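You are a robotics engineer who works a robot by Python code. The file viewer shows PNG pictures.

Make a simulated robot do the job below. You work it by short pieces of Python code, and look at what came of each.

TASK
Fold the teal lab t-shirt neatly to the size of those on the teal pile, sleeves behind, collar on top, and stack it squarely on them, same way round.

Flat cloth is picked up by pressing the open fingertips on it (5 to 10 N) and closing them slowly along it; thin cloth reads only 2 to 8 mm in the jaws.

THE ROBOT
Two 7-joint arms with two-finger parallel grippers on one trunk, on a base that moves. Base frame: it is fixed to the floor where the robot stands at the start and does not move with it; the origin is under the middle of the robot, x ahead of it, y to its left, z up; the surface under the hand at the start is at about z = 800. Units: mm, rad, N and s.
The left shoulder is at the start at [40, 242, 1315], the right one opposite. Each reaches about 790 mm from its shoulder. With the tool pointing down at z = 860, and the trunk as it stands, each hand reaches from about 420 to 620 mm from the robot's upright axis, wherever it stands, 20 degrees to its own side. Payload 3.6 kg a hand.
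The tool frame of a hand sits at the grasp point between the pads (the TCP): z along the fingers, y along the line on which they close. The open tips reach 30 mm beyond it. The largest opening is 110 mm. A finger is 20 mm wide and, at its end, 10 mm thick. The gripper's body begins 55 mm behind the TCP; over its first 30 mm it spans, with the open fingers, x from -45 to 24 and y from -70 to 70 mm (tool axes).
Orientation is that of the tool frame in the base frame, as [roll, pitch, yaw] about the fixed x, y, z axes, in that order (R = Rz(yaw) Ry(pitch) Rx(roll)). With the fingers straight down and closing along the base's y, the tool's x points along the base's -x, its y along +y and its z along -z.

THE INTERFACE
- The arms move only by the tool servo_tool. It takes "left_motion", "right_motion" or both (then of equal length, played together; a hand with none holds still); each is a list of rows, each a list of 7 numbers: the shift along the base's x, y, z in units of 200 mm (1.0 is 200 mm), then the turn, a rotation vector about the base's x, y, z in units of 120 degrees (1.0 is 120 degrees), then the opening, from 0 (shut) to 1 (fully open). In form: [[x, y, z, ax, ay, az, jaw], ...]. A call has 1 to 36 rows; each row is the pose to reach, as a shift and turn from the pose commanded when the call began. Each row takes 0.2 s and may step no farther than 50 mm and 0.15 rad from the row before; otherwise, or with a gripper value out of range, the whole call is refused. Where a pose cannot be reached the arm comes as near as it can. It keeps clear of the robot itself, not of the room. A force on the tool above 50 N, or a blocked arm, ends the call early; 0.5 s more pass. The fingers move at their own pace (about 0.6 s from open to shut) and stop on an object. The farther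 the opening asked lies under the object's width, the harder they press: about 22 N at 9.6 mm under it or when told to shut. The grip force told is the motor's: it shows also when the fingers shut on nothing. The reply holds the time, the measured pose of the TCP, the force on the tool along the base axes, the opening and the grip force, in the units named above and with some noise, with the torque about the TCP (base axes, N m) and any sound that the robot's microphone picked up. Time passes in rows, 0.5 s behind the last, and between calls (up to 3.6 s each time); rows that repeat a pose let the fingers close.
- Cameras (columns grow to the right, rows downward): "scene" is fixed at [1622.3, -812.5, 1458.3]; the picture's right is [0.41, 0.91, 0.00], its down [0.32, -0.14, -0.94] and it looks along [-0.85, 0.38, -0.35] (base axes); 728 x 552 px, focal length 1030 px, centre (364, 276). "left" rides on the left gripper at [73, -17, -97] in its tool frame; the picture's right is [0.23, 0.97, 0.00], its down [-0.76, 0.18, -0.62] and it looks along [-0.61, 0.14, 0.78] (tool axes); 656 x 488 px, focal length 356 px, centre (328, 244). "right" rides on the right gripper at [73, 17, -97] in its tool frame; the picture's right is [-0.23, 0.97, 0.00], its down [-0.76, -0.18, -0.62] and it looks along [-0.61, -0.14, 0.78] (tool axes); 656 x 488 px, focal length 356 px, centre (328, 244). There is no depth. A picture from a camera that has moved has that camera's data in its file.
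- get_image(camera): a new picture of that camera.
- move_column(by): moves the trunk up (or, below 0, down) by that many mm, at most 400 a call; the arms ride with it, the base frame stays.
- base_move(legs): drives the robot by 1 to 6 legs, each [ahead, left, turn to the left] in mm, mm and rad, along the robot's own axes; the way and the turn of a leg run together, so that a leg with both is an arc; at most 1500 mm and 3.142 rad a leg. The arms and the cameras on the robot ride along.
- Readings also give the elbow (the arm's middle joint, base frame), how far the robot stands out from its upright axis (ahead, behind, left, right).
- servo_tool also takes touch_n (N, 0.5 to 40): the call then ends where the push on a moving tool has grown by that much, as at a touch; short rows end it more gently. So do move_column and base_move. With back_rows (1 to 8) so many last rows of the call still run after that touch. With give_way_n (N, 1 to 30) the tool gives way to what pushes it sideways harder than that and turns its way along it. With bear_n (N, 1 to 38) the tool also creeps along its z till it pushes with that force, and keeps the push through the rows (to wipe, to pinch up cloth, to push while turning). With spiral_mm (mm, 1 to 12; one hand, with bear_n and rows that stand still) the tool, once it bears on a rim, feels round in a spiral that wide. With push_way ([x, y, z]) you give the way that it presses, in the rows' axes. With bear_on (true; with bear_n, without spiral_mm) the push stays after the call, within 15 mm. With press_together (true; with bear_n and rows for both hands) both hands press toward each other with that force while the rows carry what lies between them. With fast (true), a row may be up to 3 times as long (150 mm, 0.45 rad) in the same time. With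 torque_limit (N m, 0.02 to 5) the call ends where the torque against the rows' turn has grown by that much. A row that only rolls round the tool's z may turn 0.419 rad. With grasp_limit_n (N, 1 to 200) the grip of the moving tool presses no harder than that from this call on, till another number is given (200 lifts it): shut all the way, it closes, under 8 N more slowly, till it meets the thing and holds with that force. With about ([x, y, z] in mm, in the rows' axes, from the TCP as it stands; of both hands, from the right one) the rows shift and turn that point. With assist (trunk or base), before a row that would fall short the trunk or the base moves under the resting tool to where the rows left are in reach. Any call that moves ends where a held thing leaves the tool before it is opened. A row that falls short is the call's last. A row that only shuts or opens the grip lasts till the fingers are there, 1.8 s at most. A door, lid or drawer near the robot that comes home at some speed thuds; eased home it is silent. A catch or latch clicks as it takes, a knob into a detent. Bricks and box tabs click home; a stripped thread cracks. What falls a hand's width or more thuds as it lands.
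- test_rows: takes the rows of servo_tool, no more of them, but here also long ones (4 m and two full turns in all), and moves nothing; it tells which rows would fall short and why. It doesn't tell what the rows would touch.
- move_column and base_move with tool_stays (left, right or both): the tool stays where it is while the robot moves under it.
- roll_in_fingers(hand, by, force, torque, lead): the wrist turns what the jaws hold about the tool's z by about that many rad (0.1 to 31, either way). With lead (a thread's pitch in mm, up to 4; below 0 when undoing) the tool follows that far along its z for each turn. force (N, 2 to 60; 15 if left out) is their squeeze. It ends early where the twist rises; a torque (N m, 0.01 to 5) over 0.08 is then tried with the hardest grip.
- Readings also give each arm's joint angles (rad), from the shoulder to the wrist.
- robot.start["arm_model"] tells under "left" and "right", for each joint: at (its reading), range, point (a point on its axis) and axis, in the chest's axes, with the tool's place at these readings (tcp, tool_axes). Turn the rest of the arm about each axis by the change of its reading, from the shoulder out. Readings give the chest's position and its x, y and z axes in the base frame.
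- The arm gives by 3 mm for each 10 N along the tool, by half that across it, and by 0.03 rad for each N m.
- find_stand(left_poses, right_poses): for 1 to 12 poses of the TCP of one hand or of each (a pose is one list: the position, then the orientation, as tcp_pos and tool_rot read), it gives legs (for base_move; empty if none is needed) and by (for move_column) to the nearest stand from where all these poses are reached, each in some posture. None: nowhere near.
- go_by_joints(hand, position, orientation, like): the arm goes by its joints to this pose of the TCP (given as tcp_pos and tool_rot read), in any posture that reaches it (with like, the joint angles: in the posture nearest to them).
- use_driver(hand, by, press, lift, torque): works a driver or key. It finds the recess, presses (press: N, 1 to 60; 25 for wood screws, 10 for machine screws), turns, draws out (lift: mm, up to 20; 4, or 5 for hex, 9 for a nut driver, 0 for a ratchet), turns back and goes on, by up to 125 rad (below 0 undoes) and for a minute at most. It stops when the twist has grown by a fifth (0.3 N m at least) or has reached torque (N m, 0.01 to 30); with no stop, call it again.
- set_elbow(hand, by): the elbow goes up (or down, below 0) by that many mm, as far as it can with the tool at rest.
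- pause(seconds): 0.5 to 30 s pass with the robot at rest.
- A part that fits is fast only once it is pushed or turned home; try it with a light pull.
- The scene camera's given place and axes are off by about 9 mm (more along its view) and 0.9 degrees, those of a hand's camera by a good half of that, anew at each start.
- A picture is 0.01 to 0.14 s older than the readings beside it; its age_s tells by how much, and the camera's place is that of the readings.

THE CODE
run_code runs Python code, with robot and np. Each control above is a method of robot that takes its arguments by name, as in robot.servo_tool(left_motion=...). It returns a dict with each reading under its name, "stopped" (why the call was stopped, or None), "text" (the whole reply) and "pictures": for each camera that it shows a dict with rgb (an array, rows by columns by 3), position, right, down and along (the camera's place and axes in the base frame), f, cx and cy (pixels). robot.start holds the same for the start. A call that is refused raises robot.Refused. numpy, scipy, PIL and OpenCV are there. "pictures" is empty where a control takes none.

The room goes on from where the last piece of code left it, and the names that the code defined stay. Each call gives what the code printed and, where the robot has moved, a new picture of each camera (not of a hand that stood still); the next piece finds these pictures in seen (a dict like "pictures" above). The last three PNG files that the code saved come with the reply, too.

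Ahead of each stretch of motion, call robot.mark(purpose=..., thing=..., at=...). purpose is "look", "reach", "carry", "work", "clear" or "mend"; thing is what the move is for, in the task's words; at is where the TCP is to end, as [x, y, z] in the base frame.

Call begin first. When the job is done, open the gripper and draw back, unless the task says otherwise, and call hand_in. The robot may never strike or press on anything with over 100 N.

Request:
begin()

```text
The code runs in /workdir/runs/start0.
time_s: 0.0
left_tcp_pos: [343.4, -65.3, 1036.4]
left_tool_rot: [3.138, 0.002, 3.141]
left_contact_force: [0.0, 0.0, 0.0]
left_ft_torque: [0.0, 0.0, 0.0]
left_opening: 110.0
left_grasp_force: 0.1
left_joint angles: [1.417, 0.033, -1.642, 1.7, 1.936, -1.848, 2.267]
left_elbow: [346.0, 223.0, 1247.0]
right_tcp_pos: [346.5, -367.1, 1038.0]
right_tool_rot: [3.136, -0.005, -3.141]
right_contact_force: [0.0, 0.0, 0.0]
right_ft_torque: [0.0, 0.0, 0.0]
right_opening: 110.0
right_grasp_force: 0.0
right_joint angles: [0.222, 0.82, -0.044, 2.129, 2.82, 2.862, 2.334]
right_elbow: [104.0, -469.1, 1107.9]
trunk travel left (down, up): [-429.0, 334.0]
robot x, y, heading: [-1.0, 1.2, 0.004]
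stands out: [420.0, 280.0, 300.0, 550.0]
chest position: [20.8, -0.3, 1315.4]
chest axes: [[0.9984, 0.0, -0.0573], [0.0, 1.0, 0.0002], [0.0573, -0.0002, 0.9984]]
at 0 s; pictures: scene, right, left
```

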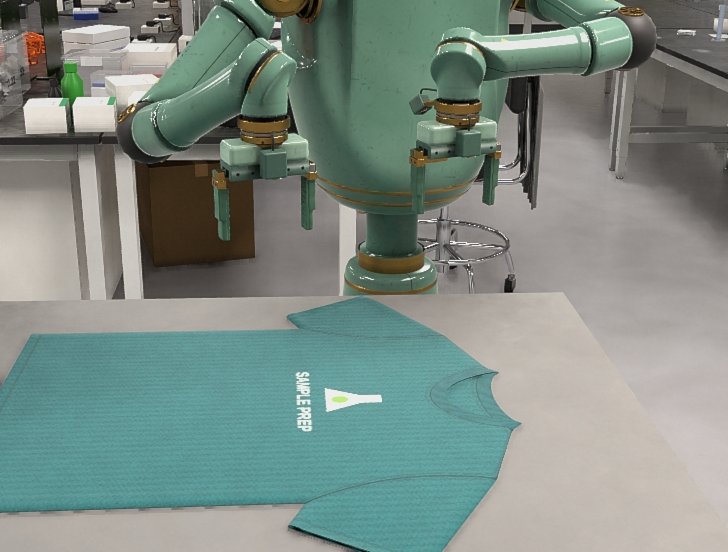

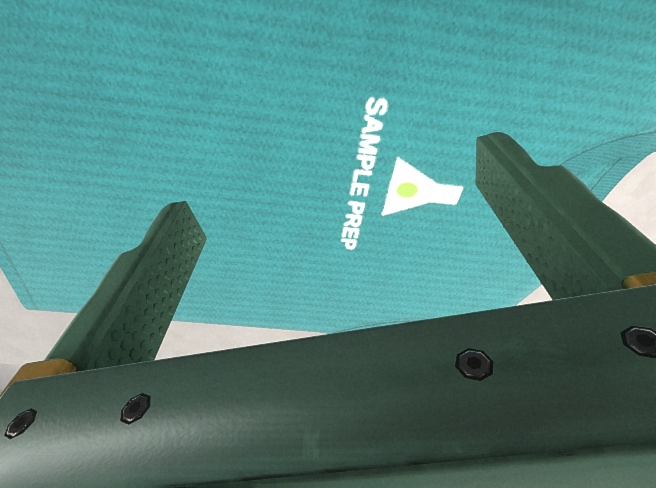

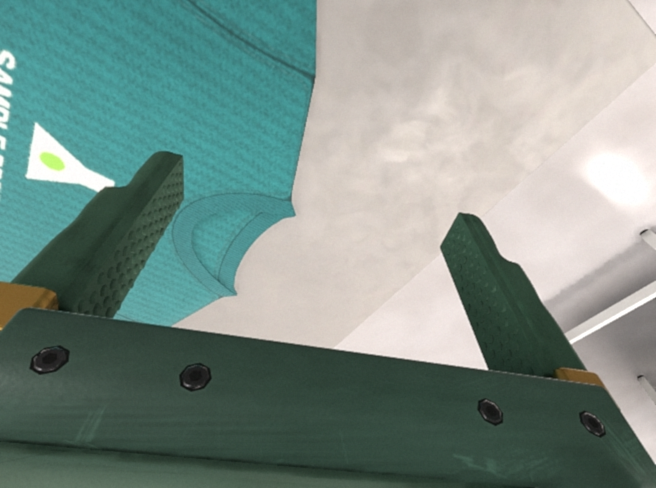

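```python
import numpy as np, json
from PIL import Image
print(robot.start.keys())
for k,v in robot.start.items():
    if k not in('pictures','text'): print(k, v)
P=robot.start['pictures']
for c,p in P.items():
    print(c,{k:(np.round(v,3) if k!='rgb' else v.shape) for k,v in p.items()})
def ray(p,u,v):
    d=np.array(p['along'])+np.array(p['right'])*(u-p['cx'])/p['f']+np.array(p['down'])*(v-p['cy'])/p['f']
    return np.array(p['position'],float),d
def hit(p,u,v,z=800):
    o,d=ray(p,u,v); t=(z-o[2])/d[2]; return o+t*d
def proj(p,X):
    d=np.array(X,float)-np.array(p['position'])
    a=d@np.array(p['along'])
    return np.array([p['cx']+p['f']*(d@np.array(p['right']))/a,p['cy']+p['f']*(d@np.array(p['down']))/a])
s=P['scene']
for n,(u,v) in dict(hem_far=(32,335),armpit_far=(300,329),slv_far1=(287,316),slv_far2=(363,296),sh_far=(445,336),neck_far=(497,373),neck_near=(521,424),sh_near=(497,478),armpit_near=(305,502),slv_near=(289,527),tablecorner=(563,293),table_far_left=(0,301),table_r=(728,510),side_near=(0,512)).items():
    print(n,hit(s,u,v).round())
Image.fromarray(s['rgb']).resize((1456,1104),Image.LANCZOS).save('s.png')
```

```text
dict_keys(['stopped', 'text', 'time_s', 'left_tcp_pos', 'left_tool_rot', 'left_contact_force', 'left_ft_torque', 'left_opening', 'left_grasp_force', 'left_joint angles', 'left_elbow', 'right_tcp_pos', 'right_tool_rot', 'right_contact_force', 'right_ft_torque', 'right_opening', 'right_grasp_force', 'right_joint angles', 'right_elbow', 'trunk travel left (down, up)', 'robot x, y, heading', 'stands out', 'chest position', 'chest axes', 'pictures', 'arm_model'])
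stopped None
time_s 0.0
left_tcp_pos [343.4, -65.3, 1036.4]
left_tool_rot [3.138, 0.002, 3.141]
left_contact_force [0.0, 0.0, 0.0]
left_ft_torque [0.0, 0.0, 0.0]
left_opening 110.0
left_grasp_force 0.1
left_joint angles [1.417, 0.033, -1.642, 1.7, 1.936, -1.848, 2.267]
left_elbow [346.0, 223.0, 1247.0]
right_tcp_pos [346.5, -367.1, 1038.0]
right_tool_rot [3.136, -0.005, -3.141]
right_contact_force [0.0, 0.0, 0.0]
right_ft_torque [0.0, 0.0, 0.0]
right_opening 110.0
right_grasp_force 0.0
right_joint angles [0.222, 0.82, -0.044, 2.129, 2.82, 2.862, 2.334]
right_elbow [104.0, -469.1, 1107.9]
trunk travel left (down, up) [-429.0, 334.0]
robot x, y, heading [-1.0, 1.2, 0.004]
stands out [420.0, 280.0, 300.0, 550.0]
chest position [20.8, -0.3, 1315.4]
chest axes [[0.9984, 0.0, -0.0573], [0.0, 1.0, 0.0002], [0.0573, -0.0002, 0.9984]]
arm_model {'left': {'at': [1.41756, 0.03246, -1.64253, 1.7003, 1.93574, -1.84778, 2.26648], 'range': [[-1.15192, 2.96706], [-0.40143, 2.56563], [-2.56563, 2.56563], [0.03491, 2.51327], [-2.86234, 2.86234], [-2.86234, 2.86234], [-3.00197, 3.00197]], 'point': [[19.5, 173.9, 0.2], [19.5, 242.0, 0.2], [111.9, 245.0, -14.1], [328.3, 223.0, -49.5], [347.1, 128.7, -59.3], [326.2, -65.7, -70.1], [329.5, -65.5, -125.0]], 'axis': [[0.0, -1.0, 0.0002], [0.1522, 0.0002, 0.9883], [-0.9878, -0.0323, 0.1521], [-0.1541, 0.0714, -0.9855], [0.1067, 0.9928, 0.0552], [-0.6936, 0.5527, 0.4621], [-0.0591, -0.0038, 0.9982]], 'slides': [False, False, False, False, False, False, False], 'tcp': [337.4, -65.0, -259.7], 'tool_axes': [[-0.9983, -0.0007, -0.0591], [-0.0009, 1.0, 0.0037], [0.0591, 0.0038, -0.9982]]}, 'right': {'at': [0.22131, 0.81978, -0.04416, 2.1286, 2.81975, 2.86217, 2.33351], 'range': [[-1.15192, 2.96706], [-0.40143, 2.56563], [-2.56563, 2.56563], [0.03491, 2.51327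], [-2.86234, 2.86234], [-2.86234, 2.86234], [-3.00197, 3.00197]], 'point': [[19.5, -173.4, 0.3], [19.5, -241.4, 0.3], [33.5, -309.9, -62.0], [94.9, -468.7, -201.9], [183.2, -448.3, -168.2], [330.8, -367.5, -68.0], [333.6, -367.3, -122.9]], 'axis': [[0.0, -1.0, 0.0002], [-0.9755, 0.0, -0.2199], [0.15, -0.7312, -0.6655], [-0.1175, -0.6815, 0.7223], [0.7535, 0.4126, 0.5119], [0.6506, 0.6006, -0.4647], [0.0517, 0.0042, -0.9987]], 'slides': [False, False, False, False, False, False, False], 'tcp': [340.6, -366.7, -257.7], 'tool_axes': [[-0.9987, -0.0005, -0.0517], [-0.0007, 1.0, 0.0041], [0.0517, 0.0042, -0.9987]]}}
scene {'position': array([1622.3, -812.5, 1458.3]), 'right': array([0.409, 0.913, 0.   ]), 'down': array([ 0.323, -0.145, -0.935]), 'along': array([-0.854,  0.382, -0.354]), 'f': np.float64(1030.0), 'cx': np.float64(364.0), 'cy': np.float64(276.0), 'age_s': np.float64(0.088), 'rgb': (552, 728, 3)}
right {'position': array([ 273.7, -350. , 1135.9]), 'right': array([0.227, 0.974, 0.003]), 'down': array([ 0.764, -0.18 ,  0.619]), 'along': array([ 0.604, -0.138, -0.785]), 'f': np.float64(356.2), 'cx': np.float64(328.0), 'cy': np.float64(244.0), 'age_s': np.float64(0.098), 'rgb': (488, 656, 3)}
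left {'position': array([ 270.3,  -83.1, 1133.5]), 'right': array([-0.228,  0.974,  0.003]), 'down': array([0.76 , 0.176, 0.626]), 'along': array([ 0.609,  0.145, -0.78 ]), 'f': np.float64(356.2), 'cx': np.float64(328.0), 'cy': np.float64(244.0), 'age_s': np.float64(0.093), 'rgb': (488, 656, 3)}
hem_far [  62. -684.  800.]
armpit_far [ 212. -292.  800.]
slv_far1 [ 154. -293.  800.]
slv_far2 [ 124. -144.  800.]
sh_far [330. -95. 800.]
neck_far [476. -89. 800.]
neck_near [ 619. -138.  800.]
sh_near [ 720. -235.  800.]
armpit_near [ 674. -462.  800.]
slv_near [ 713. -495.  800.]
tablecorner [253. 178. 800.]
table_far_left [-106. -715.  800.]
table_r [884. -32. 800.]
side_near [ 553. -782.  800.]
at 0 s; pictures: s.png
```

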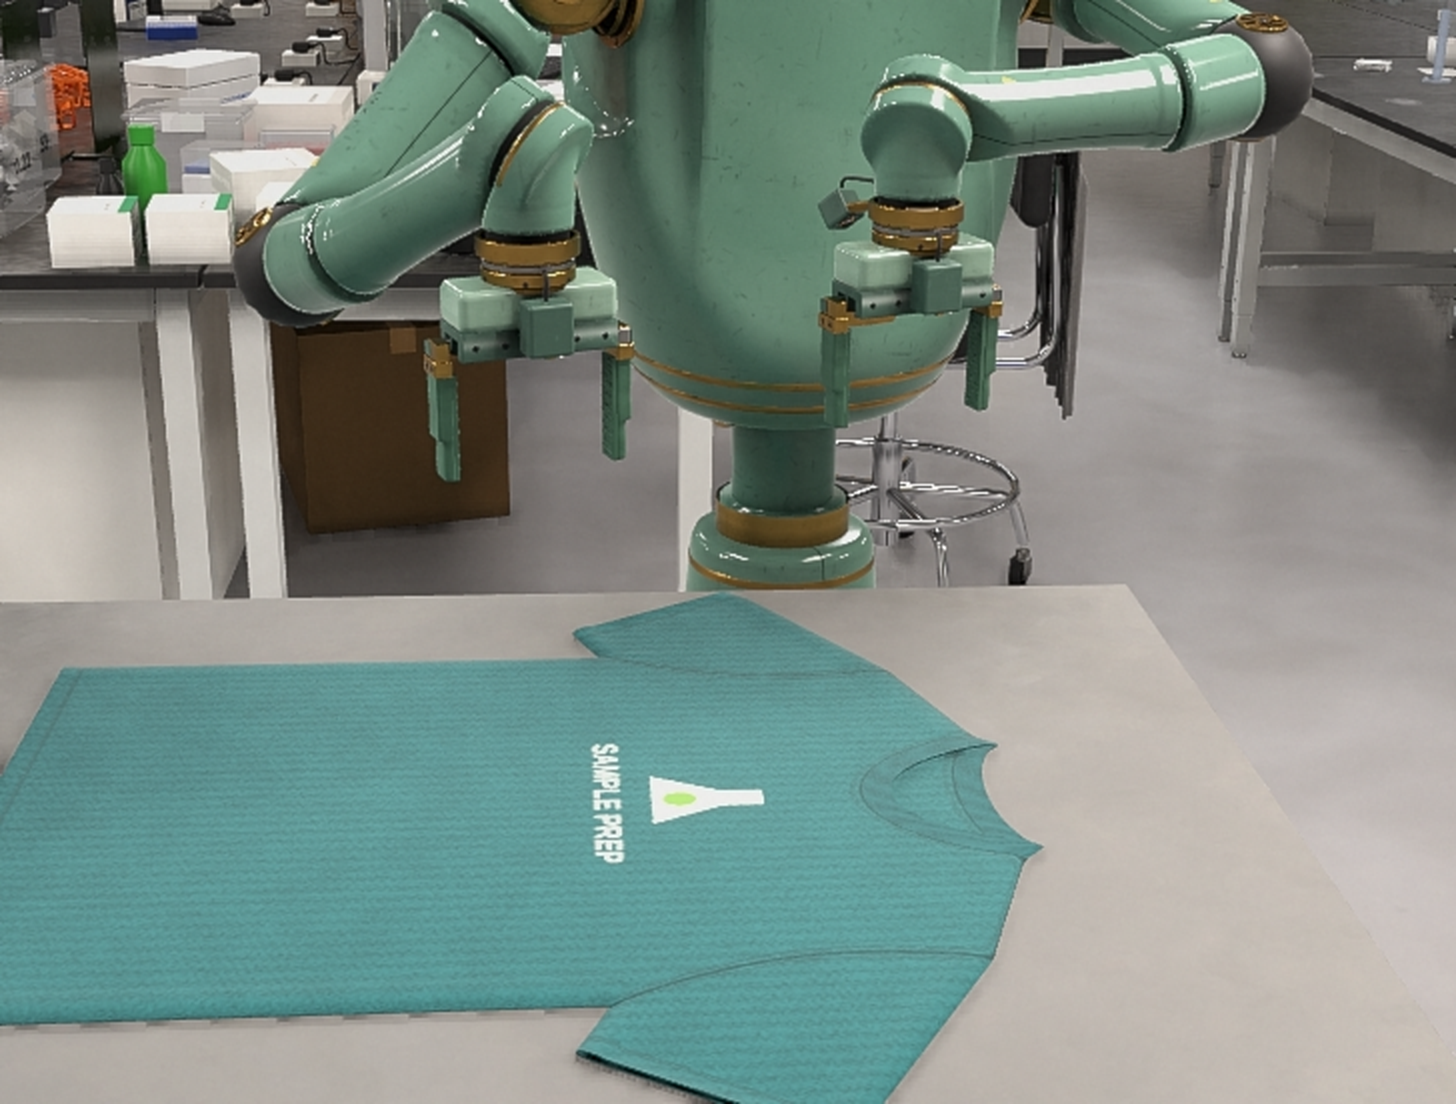

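```python
import cv2
def ortho(p,z=800,xr=(-400,1200),yr=(-1400,400),sc=0.6,ang=0):
    # top view: up = +x', left = +y'
    H=int((xr[1]-xr[0])*sc);W=int((yr[1]-yr[0])*sc)
    X=xr[1]-(np.arange(H)+.5)/sc;Y=yr[1]-(np.arange(W)+.5)/sc
    XX,YY=np.meshgrid(X,Y,indexing='ij')
    c,s_=np.cos(ang),np.sin(ang)
    XB=c*XX-s_*YY;YB=s_*XX+c*YY
    D=np.stack([XB,YB,np.full_like(XX,z)],-1)-np.array(p['position'])
    a=D@np.array(p['along']);a2=np.where(a>1,a,1)
    u=p['cx']+p['f']*(D@np.array(p['right']))/a2;v=p['cy']+p['f']*(D@np.array(p['down']))/a2
    u[a<=1]=-10
    im=cv2.remap(np.ascontiguousarray(p['rgb']),u.astype('f4'),v.astype('f4'),cv2.INTER_CUBIC)
    return im
def grid(im,xr,yr,sc,step=100):
    im=im.copy()
    for x in range(int(np.ceil(xr[0]/step))*step,int(xr[1])+1,step):
        r=int((xr[1]-x)*sc);ov=im.copy();cv2.line(ov,(0,r),(im.shape[1],r),(255,255,0),1);im=cv2.addWeighted(ov,.35,im,.65,0);cv2.putText(im,str(x),(2,r-2),0,.4,(255,0,0),1)
    for y in range(int(np.ceil(yr[0]/step))*step,int(yr[1])+1,step):
        c=int((yr[1]-y)*sc);ov=im.copy();cv2.line(ov,(c,0),(c,im.shape[0]),(255,255,0),1);im=cv2.addWeighted(ov,.35,im,.65,0);cv2.putText(im,str(y),(c+2,12),0,.4,(255,0,0),1)
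    return im
xr=(-300,1100);yr=(-1300,400)
for c in P:
    Image.fromarray(grid(ortho(P[c],800,xr,yr,.65),xr,yr,.65)).save(f'o_{c}.png')
```

```text
at 0 s; pictures: o_scene.png, o_right.png, o_left.png
```

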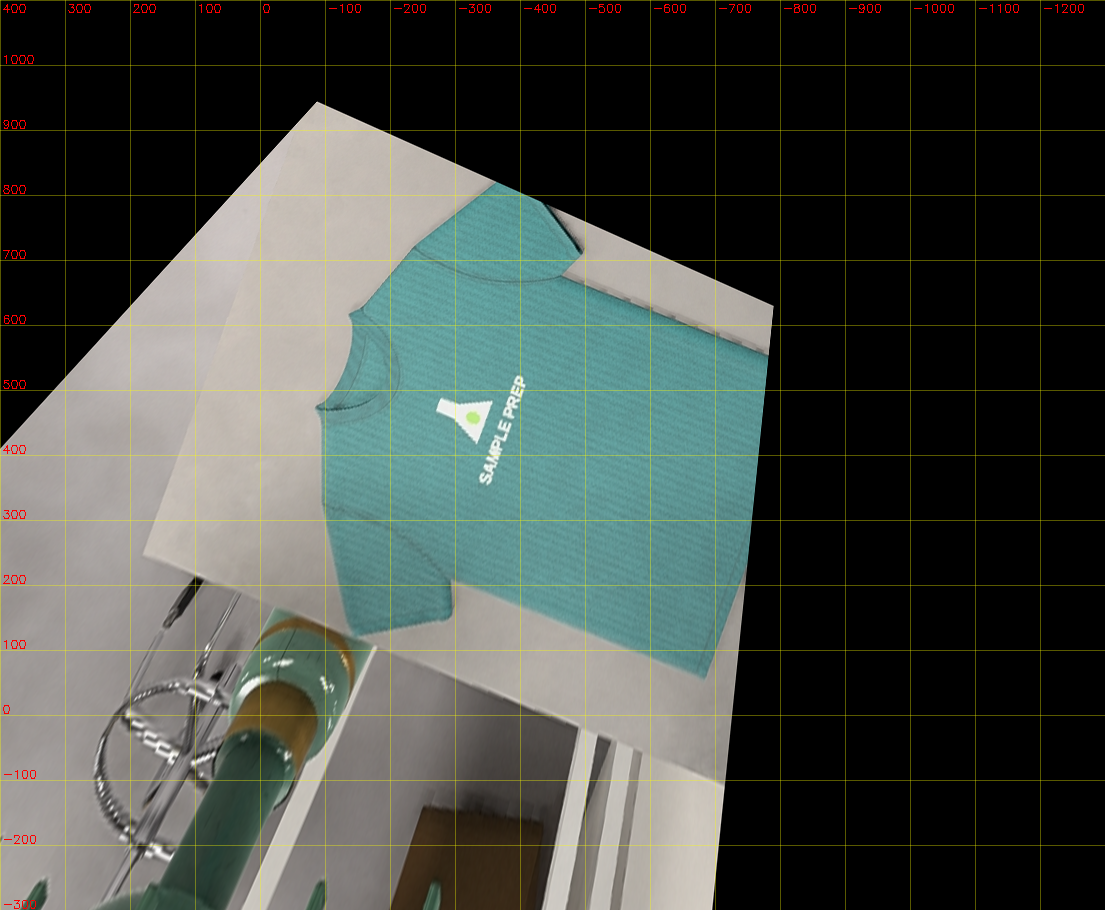

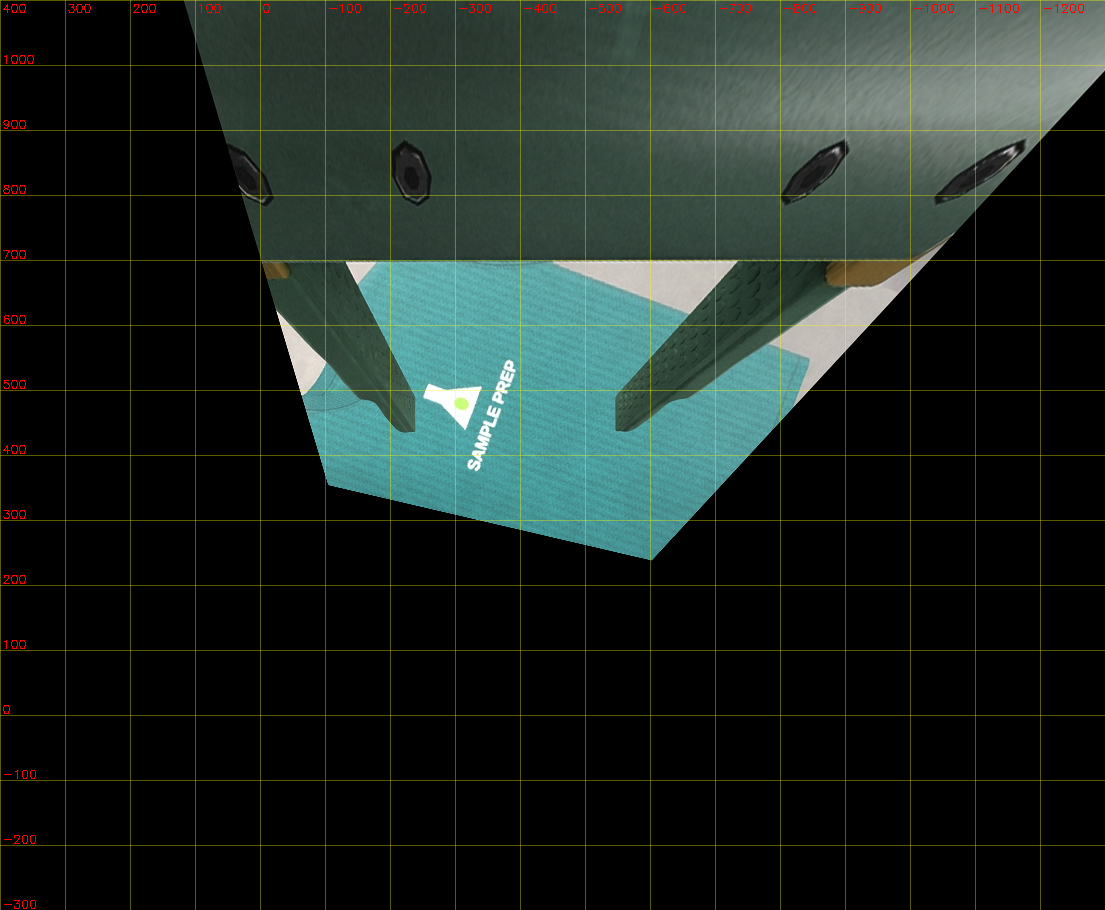

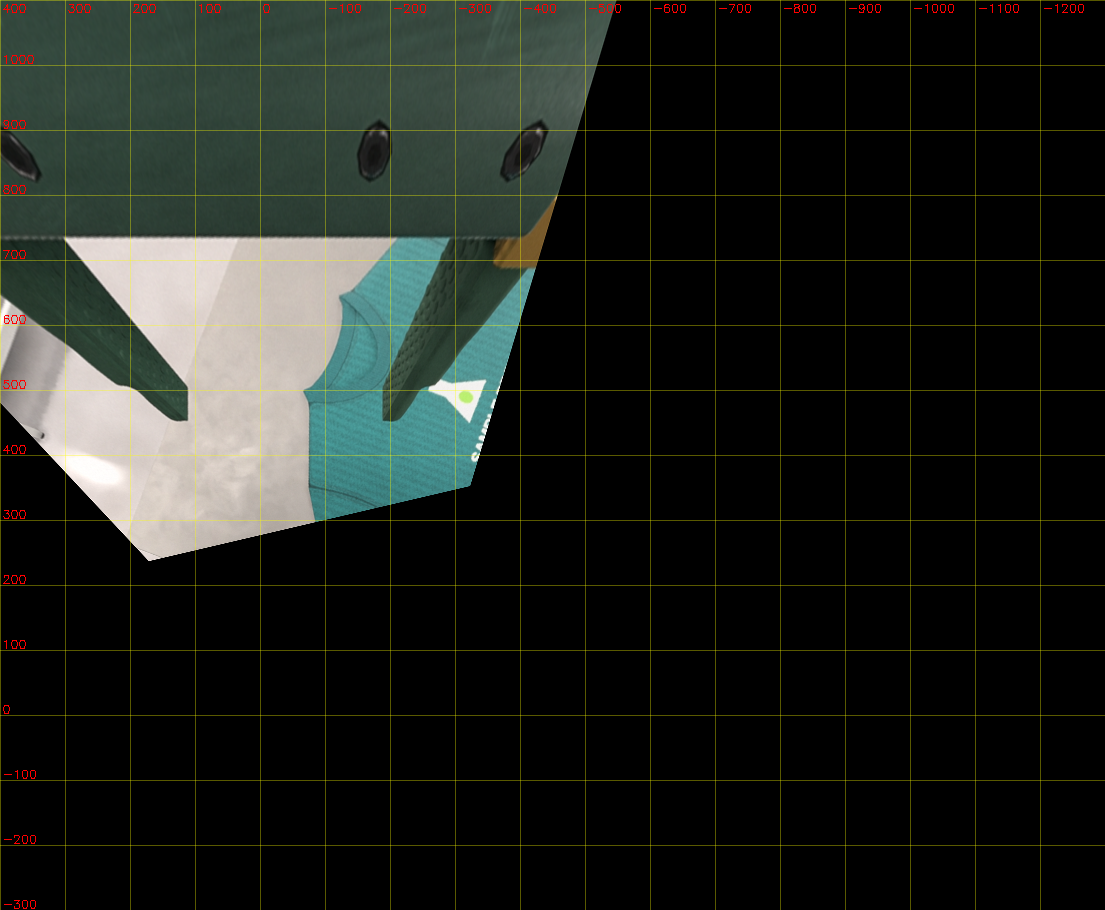

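```python
r=P['right']['rgb']
Image.fromarray(r[220:440,0:260]).resize((1040,880),Image.LANCZOS).save('a.png')
Image.fromarray(s['rgb'][0:310,0:400]).resize((1400,1085),Image.LANCZOS).save('b.png')
Image.fromarray(s['rgb'][340:552,250:560]).resize((1400,957),Image.LANCZOS).save('c.png')
for x in (500,600,700,800,900):
    try:
        o=robot.find_stand(right_poses=[[x,-242,830,np.pi,0,np.pi]])
        print(x,o['text'])
    except Exception as e: print(x,e)
print(o.keys())
```

```text
500 legs: []
by: -100.0
600 legs: []
by: -300.0
700 legs: [[0.0, 0.0, 0.524]]
by: -200.0
800 legs: [[525.0, 375.0, 0.0]]
by: -100.0
900 legs: [[525.0, 375.0, 0.0]]
by: -200.0
dict_keys(['stopped', 'text', 'legs', 'by', 'pictures'])
at 0 s; pictures: scene, a.png, b.png, c.png
```

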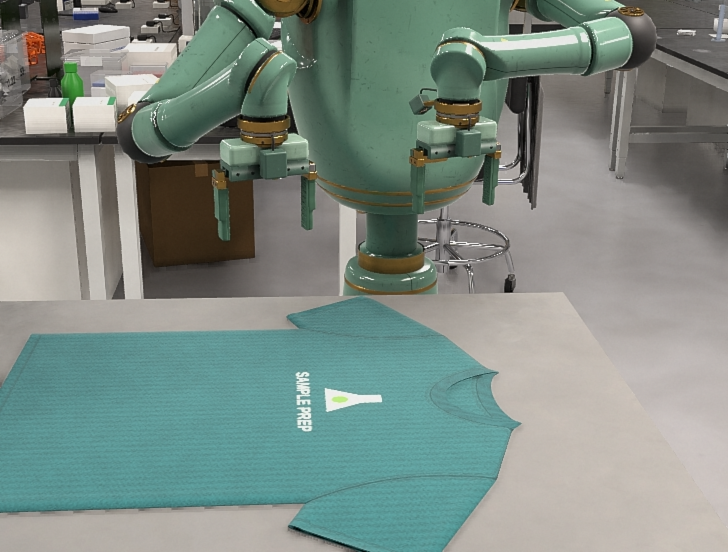

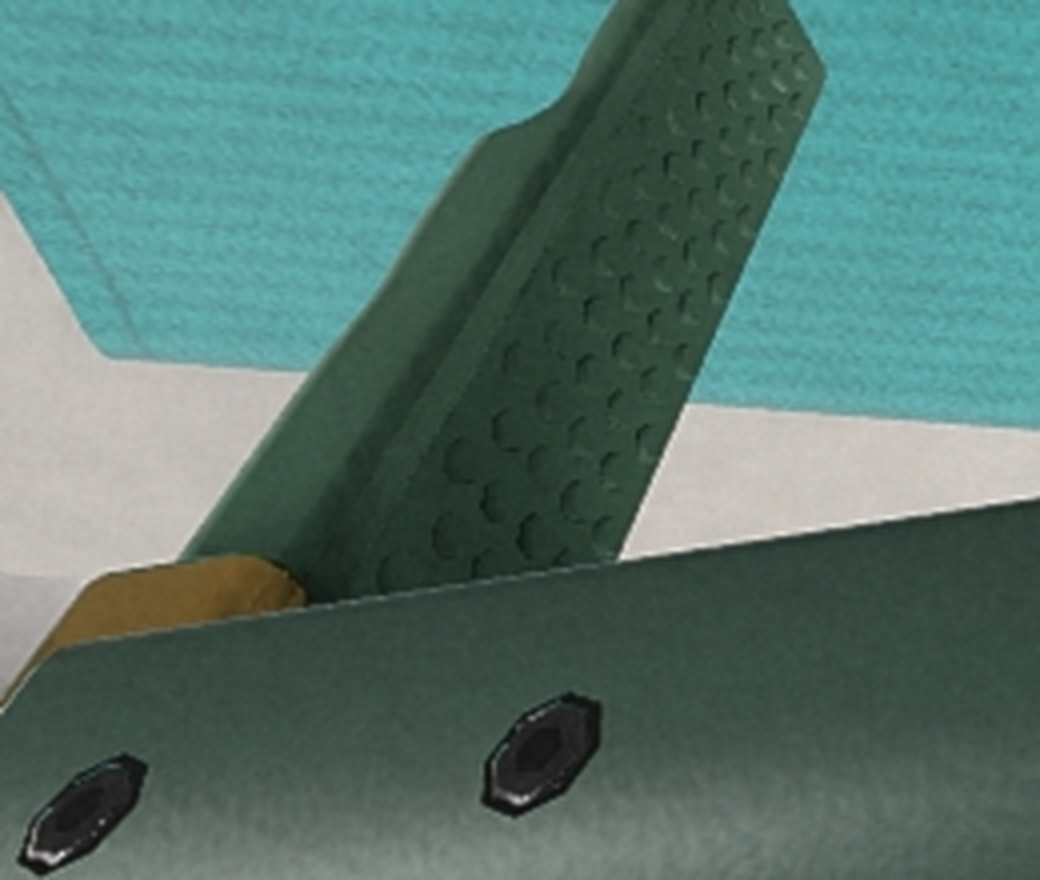

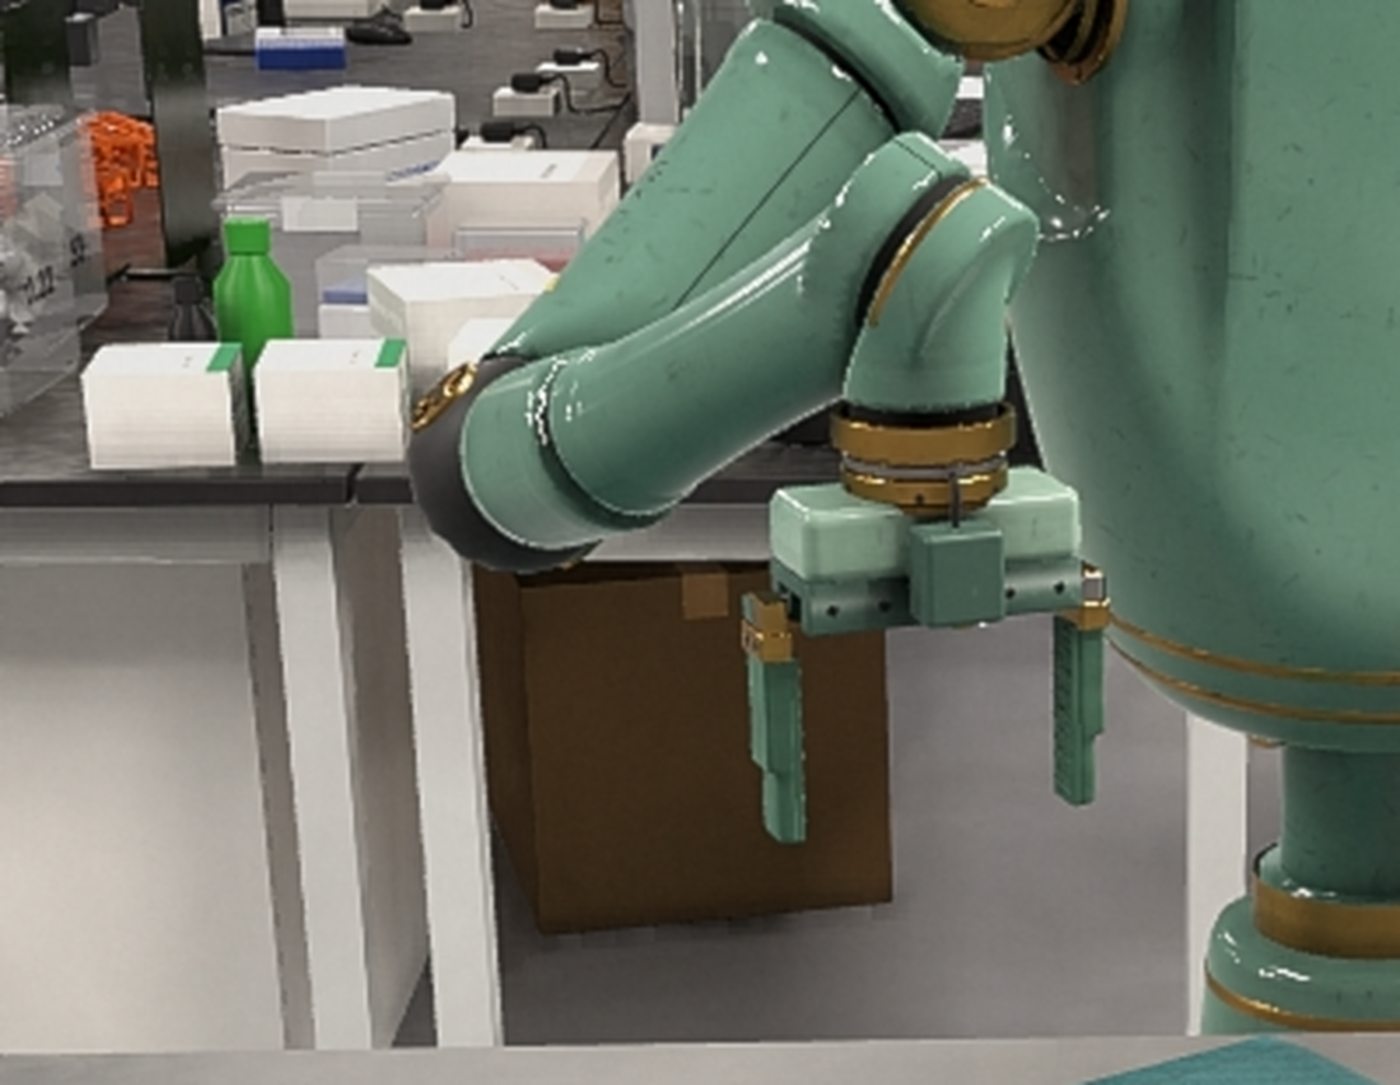

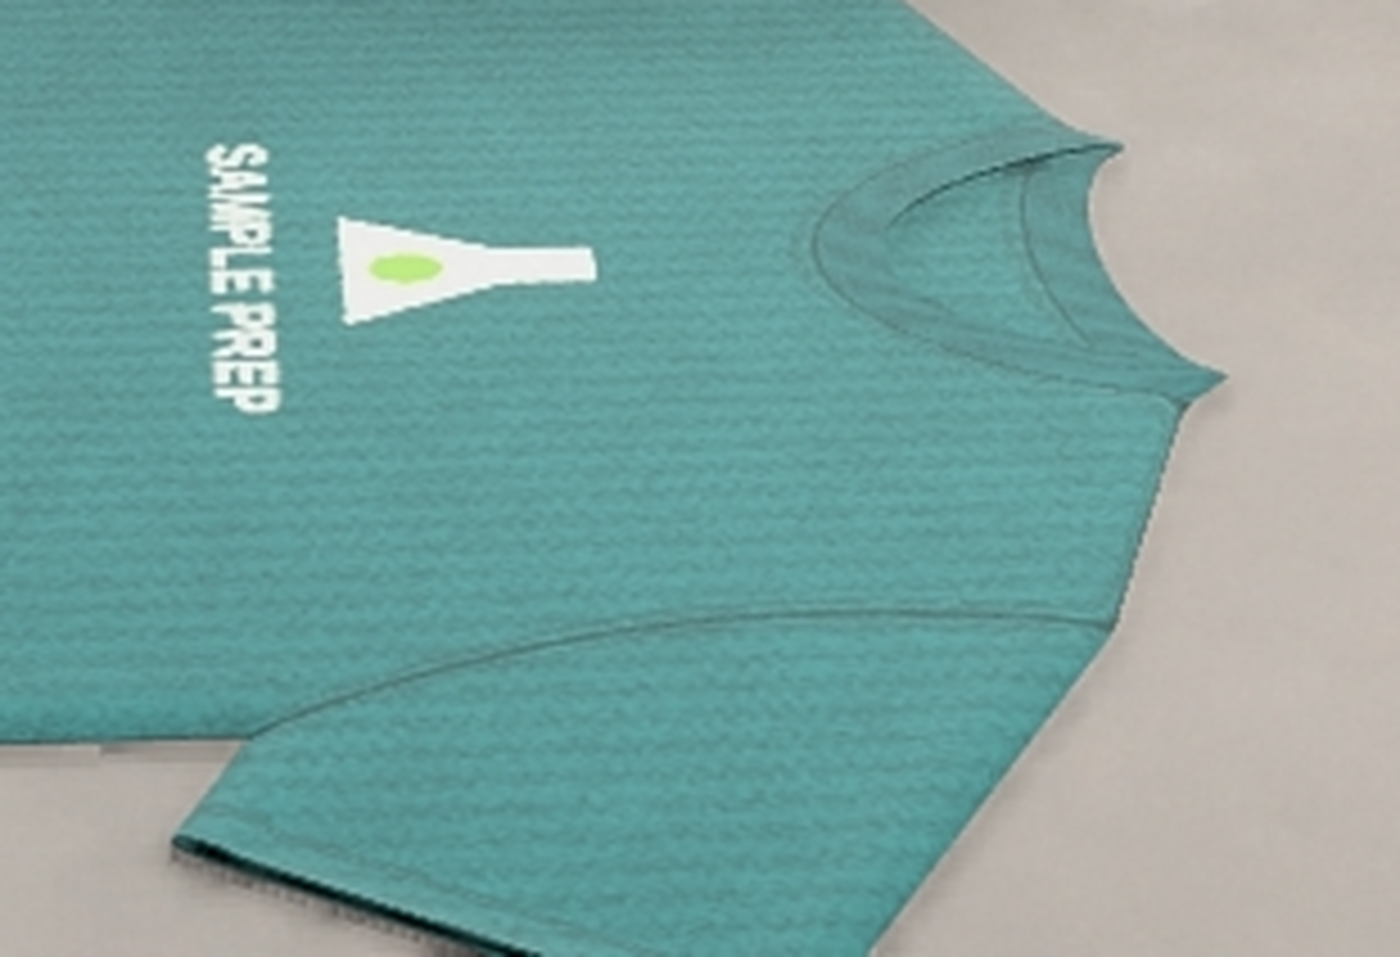

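```python
from scipy.spatial.transform import Rotation as Rot, Slerp
from scipy.optimize import least_squares
L=P['left'];Rr=P['right']
def ang(a,b):
    d=b-a;return np.degrees(np.arctan2(d[1],d[0]))
a=hit(L,336,346);b=hit(L,650,68);print('table left edge',a,b,ang(b,a))
a=hit(Rr,26,309);b=hit(Rr,322,332);print('shirt far side',a,b,ang(a,b)-90)
print('scene edge',ang(hit(s,0,301),hit(s,563,293))-90, ang(hit(s,563,293),hit(s,728,510)))
for z in (700,750,800,850,900,950,1000): print(z,proj(s,[0,0,z]).round())
AM=robot.start['arm_model']
def fk(h,q,full=False):
    m=AM[h];T=np.eye(4);pts=[]
    for i in range(7):
        ax=np.array(m['axis'][i]);ax/=np.linalg.norm(ax);p=np.array(m['point'][i])
        pts.append((T@np.r_[p,1])[:3])
        Rm=Rot.from_rotvec(ax*(q[i]-m['at'][i])).as_matrix()
        A=np.eye(4);A[:3,:3]=Rm;A[:3,3]=p-Rm@p;T=T@A
    pos=(T@np.r_[m['tcp'],1])[:3];Rm=T[:3,:3]@np.array(m['tool_axes']).T
    return (pos,Rm,pts) if full else (pos,Rm)
for h in('left','right'):
    p,Rm,pts=fk(h,np.zeros(7),True);print(h,p.round(),Rm.round(2),np.round(pts))
```

```text
table left edge [726.61401369  37.61914811 800.        ] [278.74910767 205.0202259  800.        ] -20.494528171238237
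shirt far side [ 547.80523493 -845.97394868  800.        ] [ 692.52615901 -455.6065635   800.        ] -20.341257426574103
scene edge -21.931583664961934 -18.381120974440524
700 [405. 311.]
750 [406. 287.]
800 [406. 262.]
850 [406. 236.]
900 [407. 211.]
950 [407. 184.]
1000 [408. 158.]
left [  20.  242. -790.] [[-1. -0.  0.]
 [-0.  1. -0.]
 [-0. -0. -1.]] [[  20.  174.    0.]
 [  20.  242.    0.]
 [  19.  242.  -93.]
 [  49.  242. -312.]
 [  20.  242. -404.]
 [  20.  242. -600.]
 [  20.  242. -655.]]
right [  20. -242. -790.] [[-1. -0.  0.]
 [-0.  1. -0.]
 [-0. -0. -1.]] [[  20. -173.    0.]
 [  19. -241.    0.]
 [  19. -241.  -93.]
 [  49. -241. -312.]
 [  20. -242. -404.]
 [  20. -242. -600.]
 [  20. -242. -655.]]
at 0 s; pictures: none, as the robot has not moved
```

```python
TH=-0.356
RT=Rot.from_euler('z',TH).as_matrix()
def B(u,v,z): return RT@np.array([u,v,z],float)
def T(p): return RT.T@np.array(p,float)
ST=dict(robot.start)
def upd(o):
    global ST
    for k,v in o.items():
        if k not in('pictures','text'): ST[k]=v
    return o
def leg_to(u,v,th):
    x,y,h=ST['robot x, y, heading']
    D=B(u,v,0)[:2]-np.array([x,y]);dt=th-h
    a=-(h+dt/2);Rm=np.array([[np.cos(a),-np.sin(a)],[np.sin(a),np.cos(a)]])
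    k=np.sinc(dt/2/np.pi)
    w=Rm@D/k
    return [float(w[0]),float(w[1]),float(dt)]
leg=leg_to(0,-250,TH);print(leg)
robot.mark(purpose='reach',thing='teal lab t-shirt',at=list(map(float,B(346,-617,1038))))
o=upd(robot.base_move(legs=[leg]));print(o['text'])
```

```text
[-43.79886107855498, -248.30597450281442, -0.36]
time_s: 2.8
left_tcp_pos: [211.0, -417.6, 1036.0]
left_tool_rot: [3.137, 0.002, 2.783]
left_contact_force: [-0.1, -0.1, 0.1]
left_ft_torque: [0.01, -0.01, 0.0]
left_opening: 110.0
left_grasp_force: 0.0
left_joint angles: [1.417, 0.033, -1.642, 1.7, 1.936, -1.848, 2.265]
left_elbow: [314.9, -148.0, 1247.1]
right_tcp_pos: [107.9, -701.7, 1037.7]
right_tool_rot: [3.137, -0.007, 2.784]
right_contact_force: [-0.2, -0.1, 0.0]
right_ft_torque: [0.02, -0.02, -0.01]
right_opening: 110.0
right_grasp_force: 0.1
right_joint angles: [0.222, 0.82, -0.044, 2.128, 2.82, 2.862, 2.332]
right_elbow: [-155.0, -711.0, 1108.3]
trunk travel left (down, up): [-429.0, 334.0]
robot x, y, heading: [-83.5, -238.3, -0.357]
stands out: [420.0, 300.0, 300.0, 550.0]
chest position: [-68.3, -243.8, 1315.4]
chest axes: [[0.9349, -0.3504, -0.0572], [0.351, 0.9364, 0.0006], [0.0533, -0.0207, 0.9984]]
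at 3 s; pictures: scene, right, left
```

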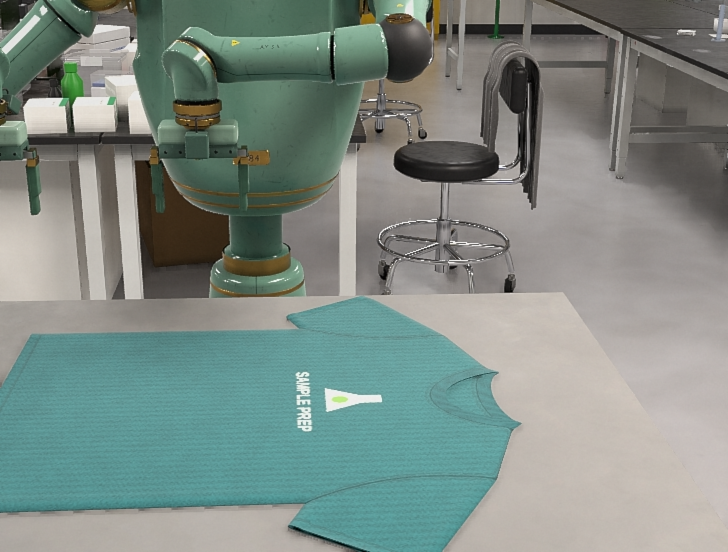

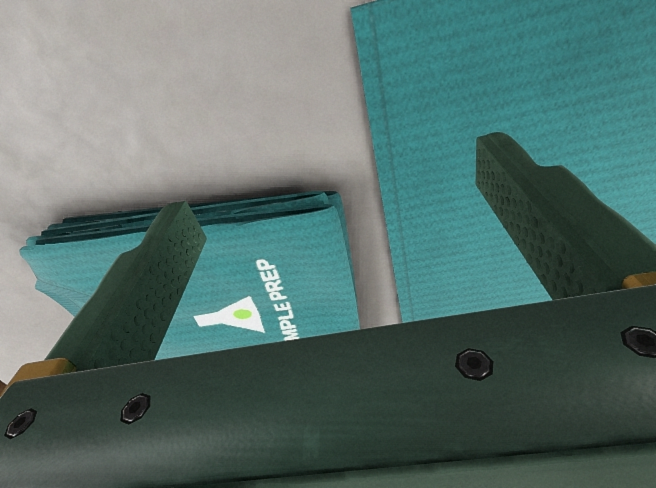

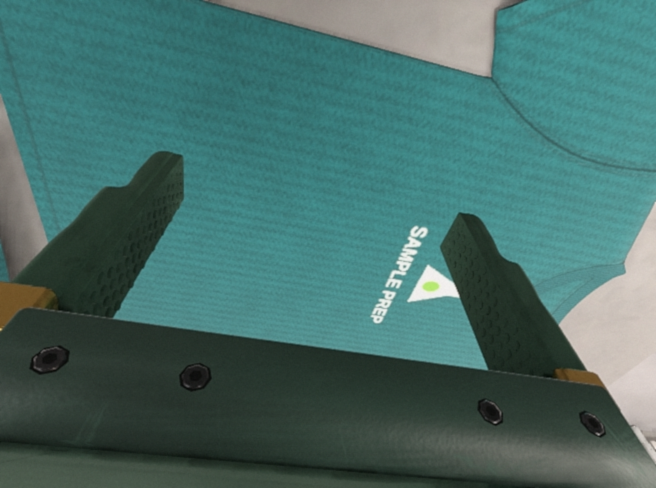

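```python
V1=dict(seen)
def top(p,z=800,ur=(100,1000),vr=(-1300,350),sc=0.8,name='t.png',step=100):
    im=grid(ortho(p,z,ur,vr,sc,TH),ur,vr,sc,step);Image.fromarray(im).save(name);return im
top(V1['right'],800,name='a.png');top(V1['left'],800,name='b.png')
Image.fromarray(V1['right']['rgb'][150:400,0:420]).resize((1470,875),Image.LANCZOS).save('c.png')
```

```text
at 3 s; pictures: a.png, b.png, c.png
```

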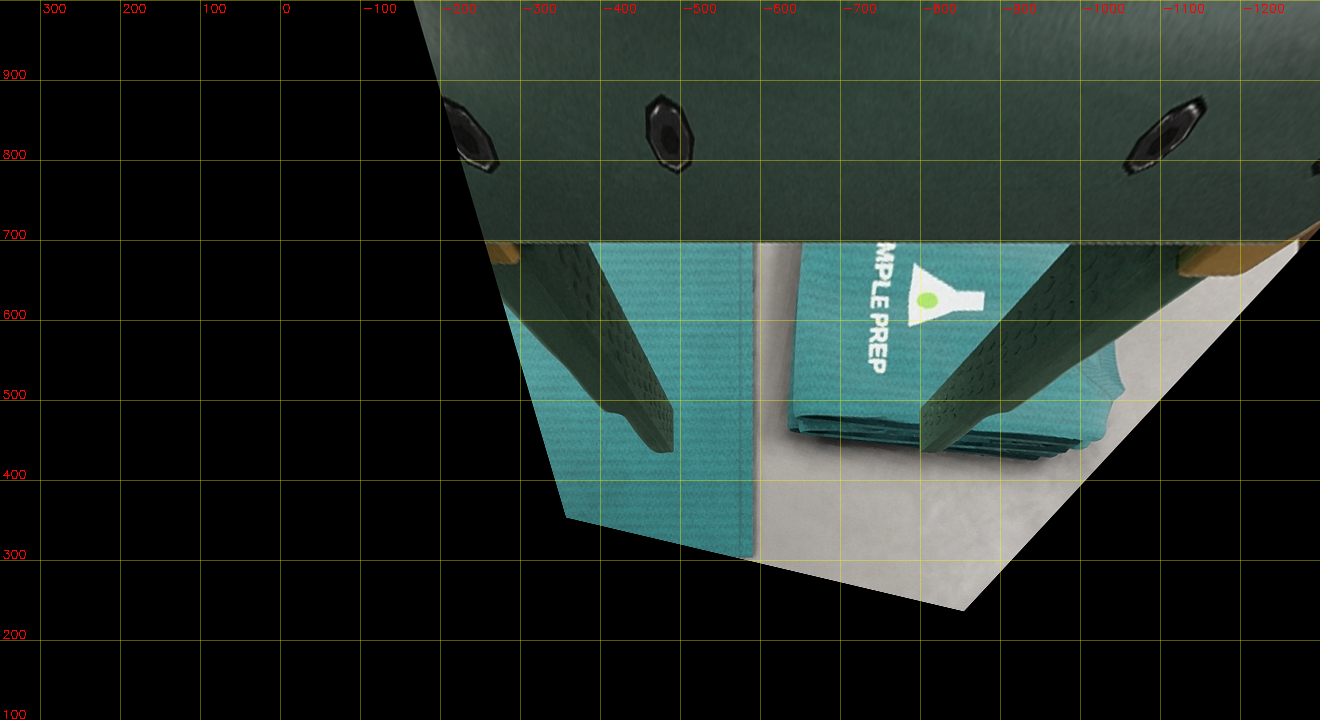

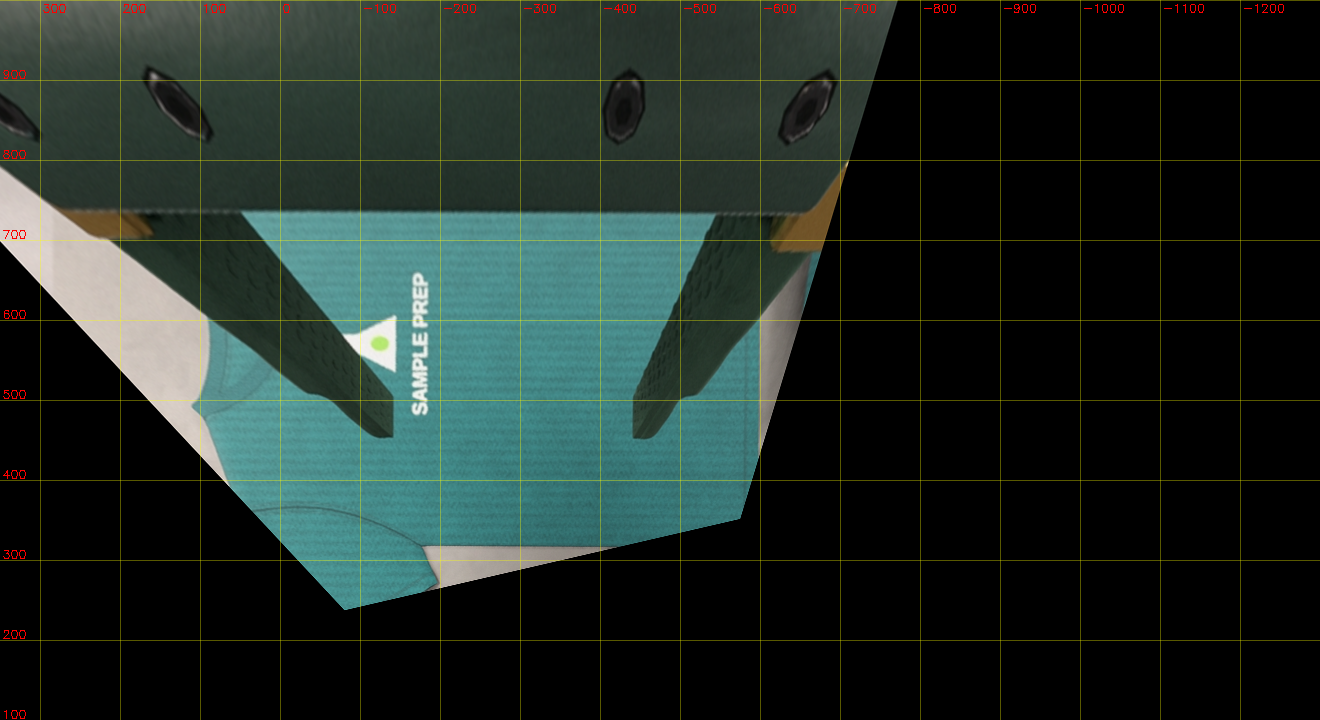

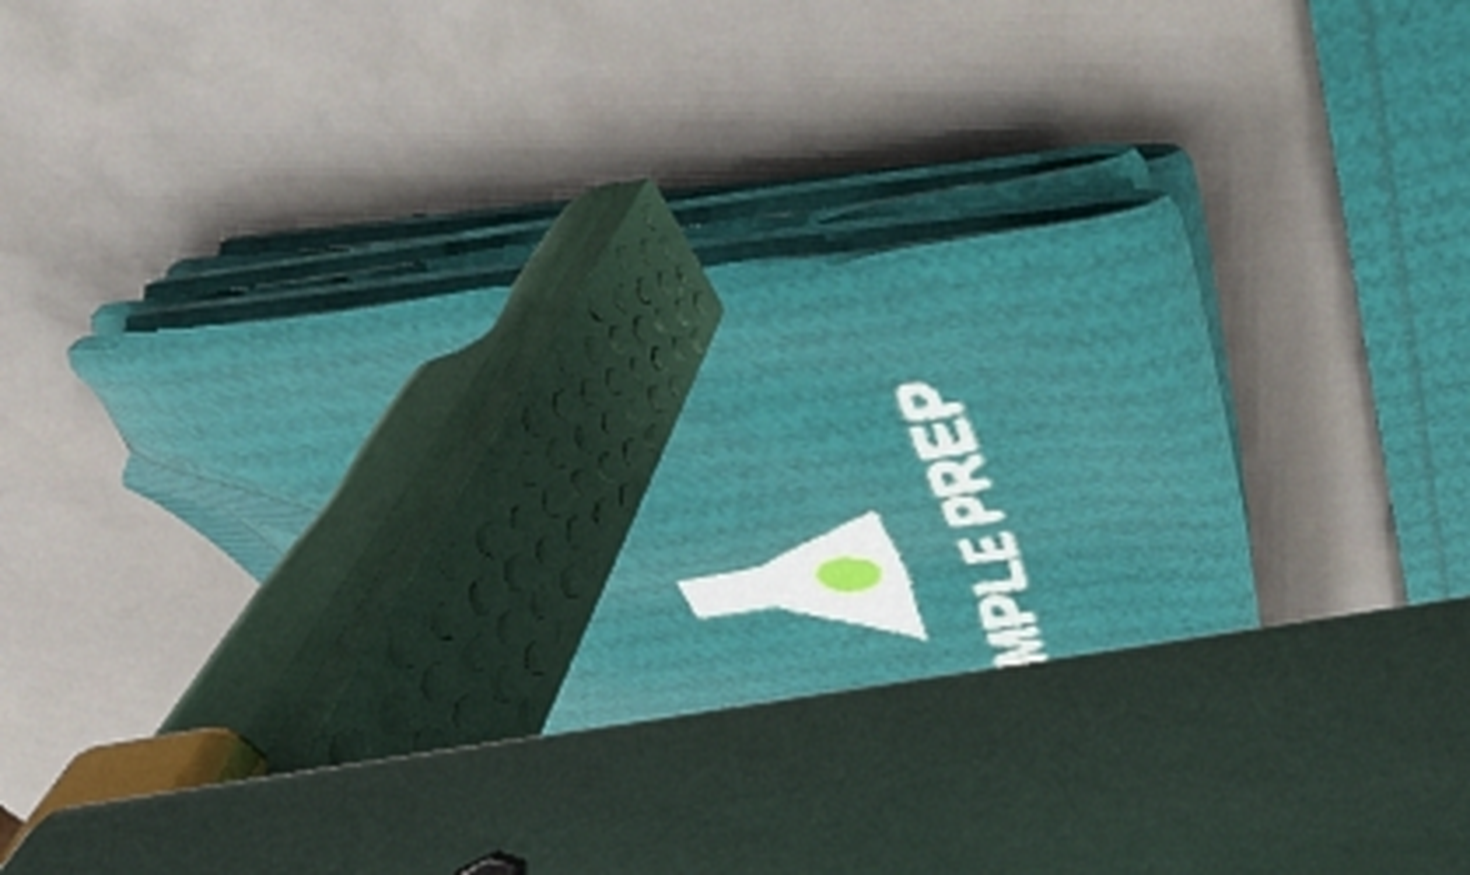

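```python
from scipy.interpolate import CubicSpline, PchipInterpolator
RD=np.diag([-1.,1,-1])
def ORI(yaw=0,tu=0,tv=0):
    # table-frame tool orientation: yaw (deg); tu: tips lean toward +u; tv: tips lean toward +v
    return Rot.from_euler('y',-tu,degrees=True).as_matrix()@Rot.from_euler('x',tv,degrees=True).as_matrix()@Rot.from_euler('z',yaw,degrees=True).as_matrix()@RD
def cur(h):
    return T(ST[h+'_tcp_pos']),RT.T@Rot.from_euler('xyz',ST[h+'_tool_rot']).as_matrix()
JAW={'left':110.,'right':110.}
def mkrows(h,poses):
    p0,R0=cur(h);rows=[]
    for p,Rm,j in poses:
        d=RT@(np.array(p,float)-p0)/200
        w=RT@Rot.from_matrix(Rm@R0.T).as_rotvec()/np.radians(120)
        rows.append([*map(float,d),*map(float,w),float(np.clip(j/110,0,1))])
    return rows
def ease(n,a=0.25,b=0.25):
    t=(np.arange(n)+.5)/n
    w=np.minimum(1,np.minimum(t/a if a>0 else 1,(1-t)/b if b>0 else 1));w=np.sin(w*np.pi/2)*np.ones(n)
    return np.cumsum(w)/w.sum()
def path(h,wps,n,ts=None,a=.25,b=.25,start=None):
    p0,R0=cur(h) if start is None else start[:2]
    ps=np.array([p0]+[w[0] for w in wps],float);Rs=[R0]+[w[1] for w in wps];js=[JAW[h] if start is None else start[2]]+[w[2] for w in wps]
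    if ts is None:
        d=np.linalg.norm(np.diff(ps,axis=0),axis=1)
        r=[Rot.from_matrix(Rs[i+1]@Rs[i].T).magnitude()*330 for i in range(len(d))]
        ts=np.r_[0,np.cumsum(np.maximum(d,r)+1e-6)]
    ts=np.array(ts,float);ts/=ts[-1]
    f=PchipInterpolator(ts,ps);sl=Slerp(ts,Rot.from_matrix(Rs))
    return [(f(t),sl(min(t,1)).as_matrix(),float(np.interp(t,ts,js))) for t in ease(n,a,b)]
def chk(rows):
    r=np.array([[0]*7]+rows,float)
    ds=np.linalg.norm(np.diff(r[:,:3],axis=0),axis=1)*200
    Q=Rot.from_rotvec(r[:,3:6]*np.radians(120));da=(Q[1:]*Q[:-1].inv()).magnitude()
    return round(ds.max(),1),round(da.max(),3)
def args(l,r):
    k={}
    if l is not None:k['left_motion']=mkrows('left',l)
    if r is not None:k['right_motion']=mkrows('right',r)
    return k
def test(l=None,r=None):
    k=args(l,r);print({a:chk(b) for a,b in k.items()});o=robot.test_rows(**k);print(o['text']);return o
def show(o):
    print('stopped:',o['stopped'],'t',o.get('time_s'))
    for h in('left','right'):
        p,Rm=cur(h)
        print(h,'uvz',p.round(1),'z-axis',Rm[:,2].round(2),'x-axis',Rm[:,0].round(2),'F',T(ST[h+'_contact_force']).round(1),'open',ST[h+'_opening'],'grip',ST[h+'_grasp_force'],'q',ST[h+'_joint angles'],'elbow',T(ST[h+'_elbow']).round())
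    print('chest',T(ST['chest position']).round(1),np.round(ST['chest axes'][2],3),'base',T([*ST['robot x, y, heading'][:2],0]).round(1),round(ST['robot x, y, heading'][2]-TH,3))
    extra=[ln for ln in o['text'].split('\n') if not ln.startswith(('left_','right_','time_s','trunk travel','robot x','stands out','chest'))]
    if extra:print(extra)
def go(l=None,r=None,**kw):
    o=upd(robot.servo_tool(**args(l,r),**kw))
    if l is not None:JAW['left']=l[-1][2]
    if r is not None:JAW['right']=r[-1][2]
    show(o);return o
def mark(p,thing,uvz): robot.mark(purpose=p,thing=thing,at=[float(x) for x in B(*uvz)])
print(cur('left'),cur('right'))
l=path('left',[((410,-60,1040),ORI(-45),60)],9)
r=path('right',[((430,-600,1045),ORI(0,8),60)],9)
test(l,r)
```

```text
(array([ 343.31519372, -317.87645047, 1036.        ]), array([[-0.99999464,  0.00258344,  0.00201188],
       [ 0.00259265,  0.99998612,  0.00458744],
       [-0.002     ,  0.00459263, -0.99998745]])) (array([ 345.69648433, -620.09615442, 1037.7       ]), array([[-0.99997423,  0.00162478, -0.00699255],
       [ 0.00159261,  0.99998813,  0.00460378],
       [ 0.00699994,  0.00459252, -0.99996495]]))
{'left_motion': (np.float64(35.9), np.float64(0.106)), 'right_motion': (np.float64(11.7), np.float64(0.02))}
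every row is in reach
at 3 s; pictures: scene
```

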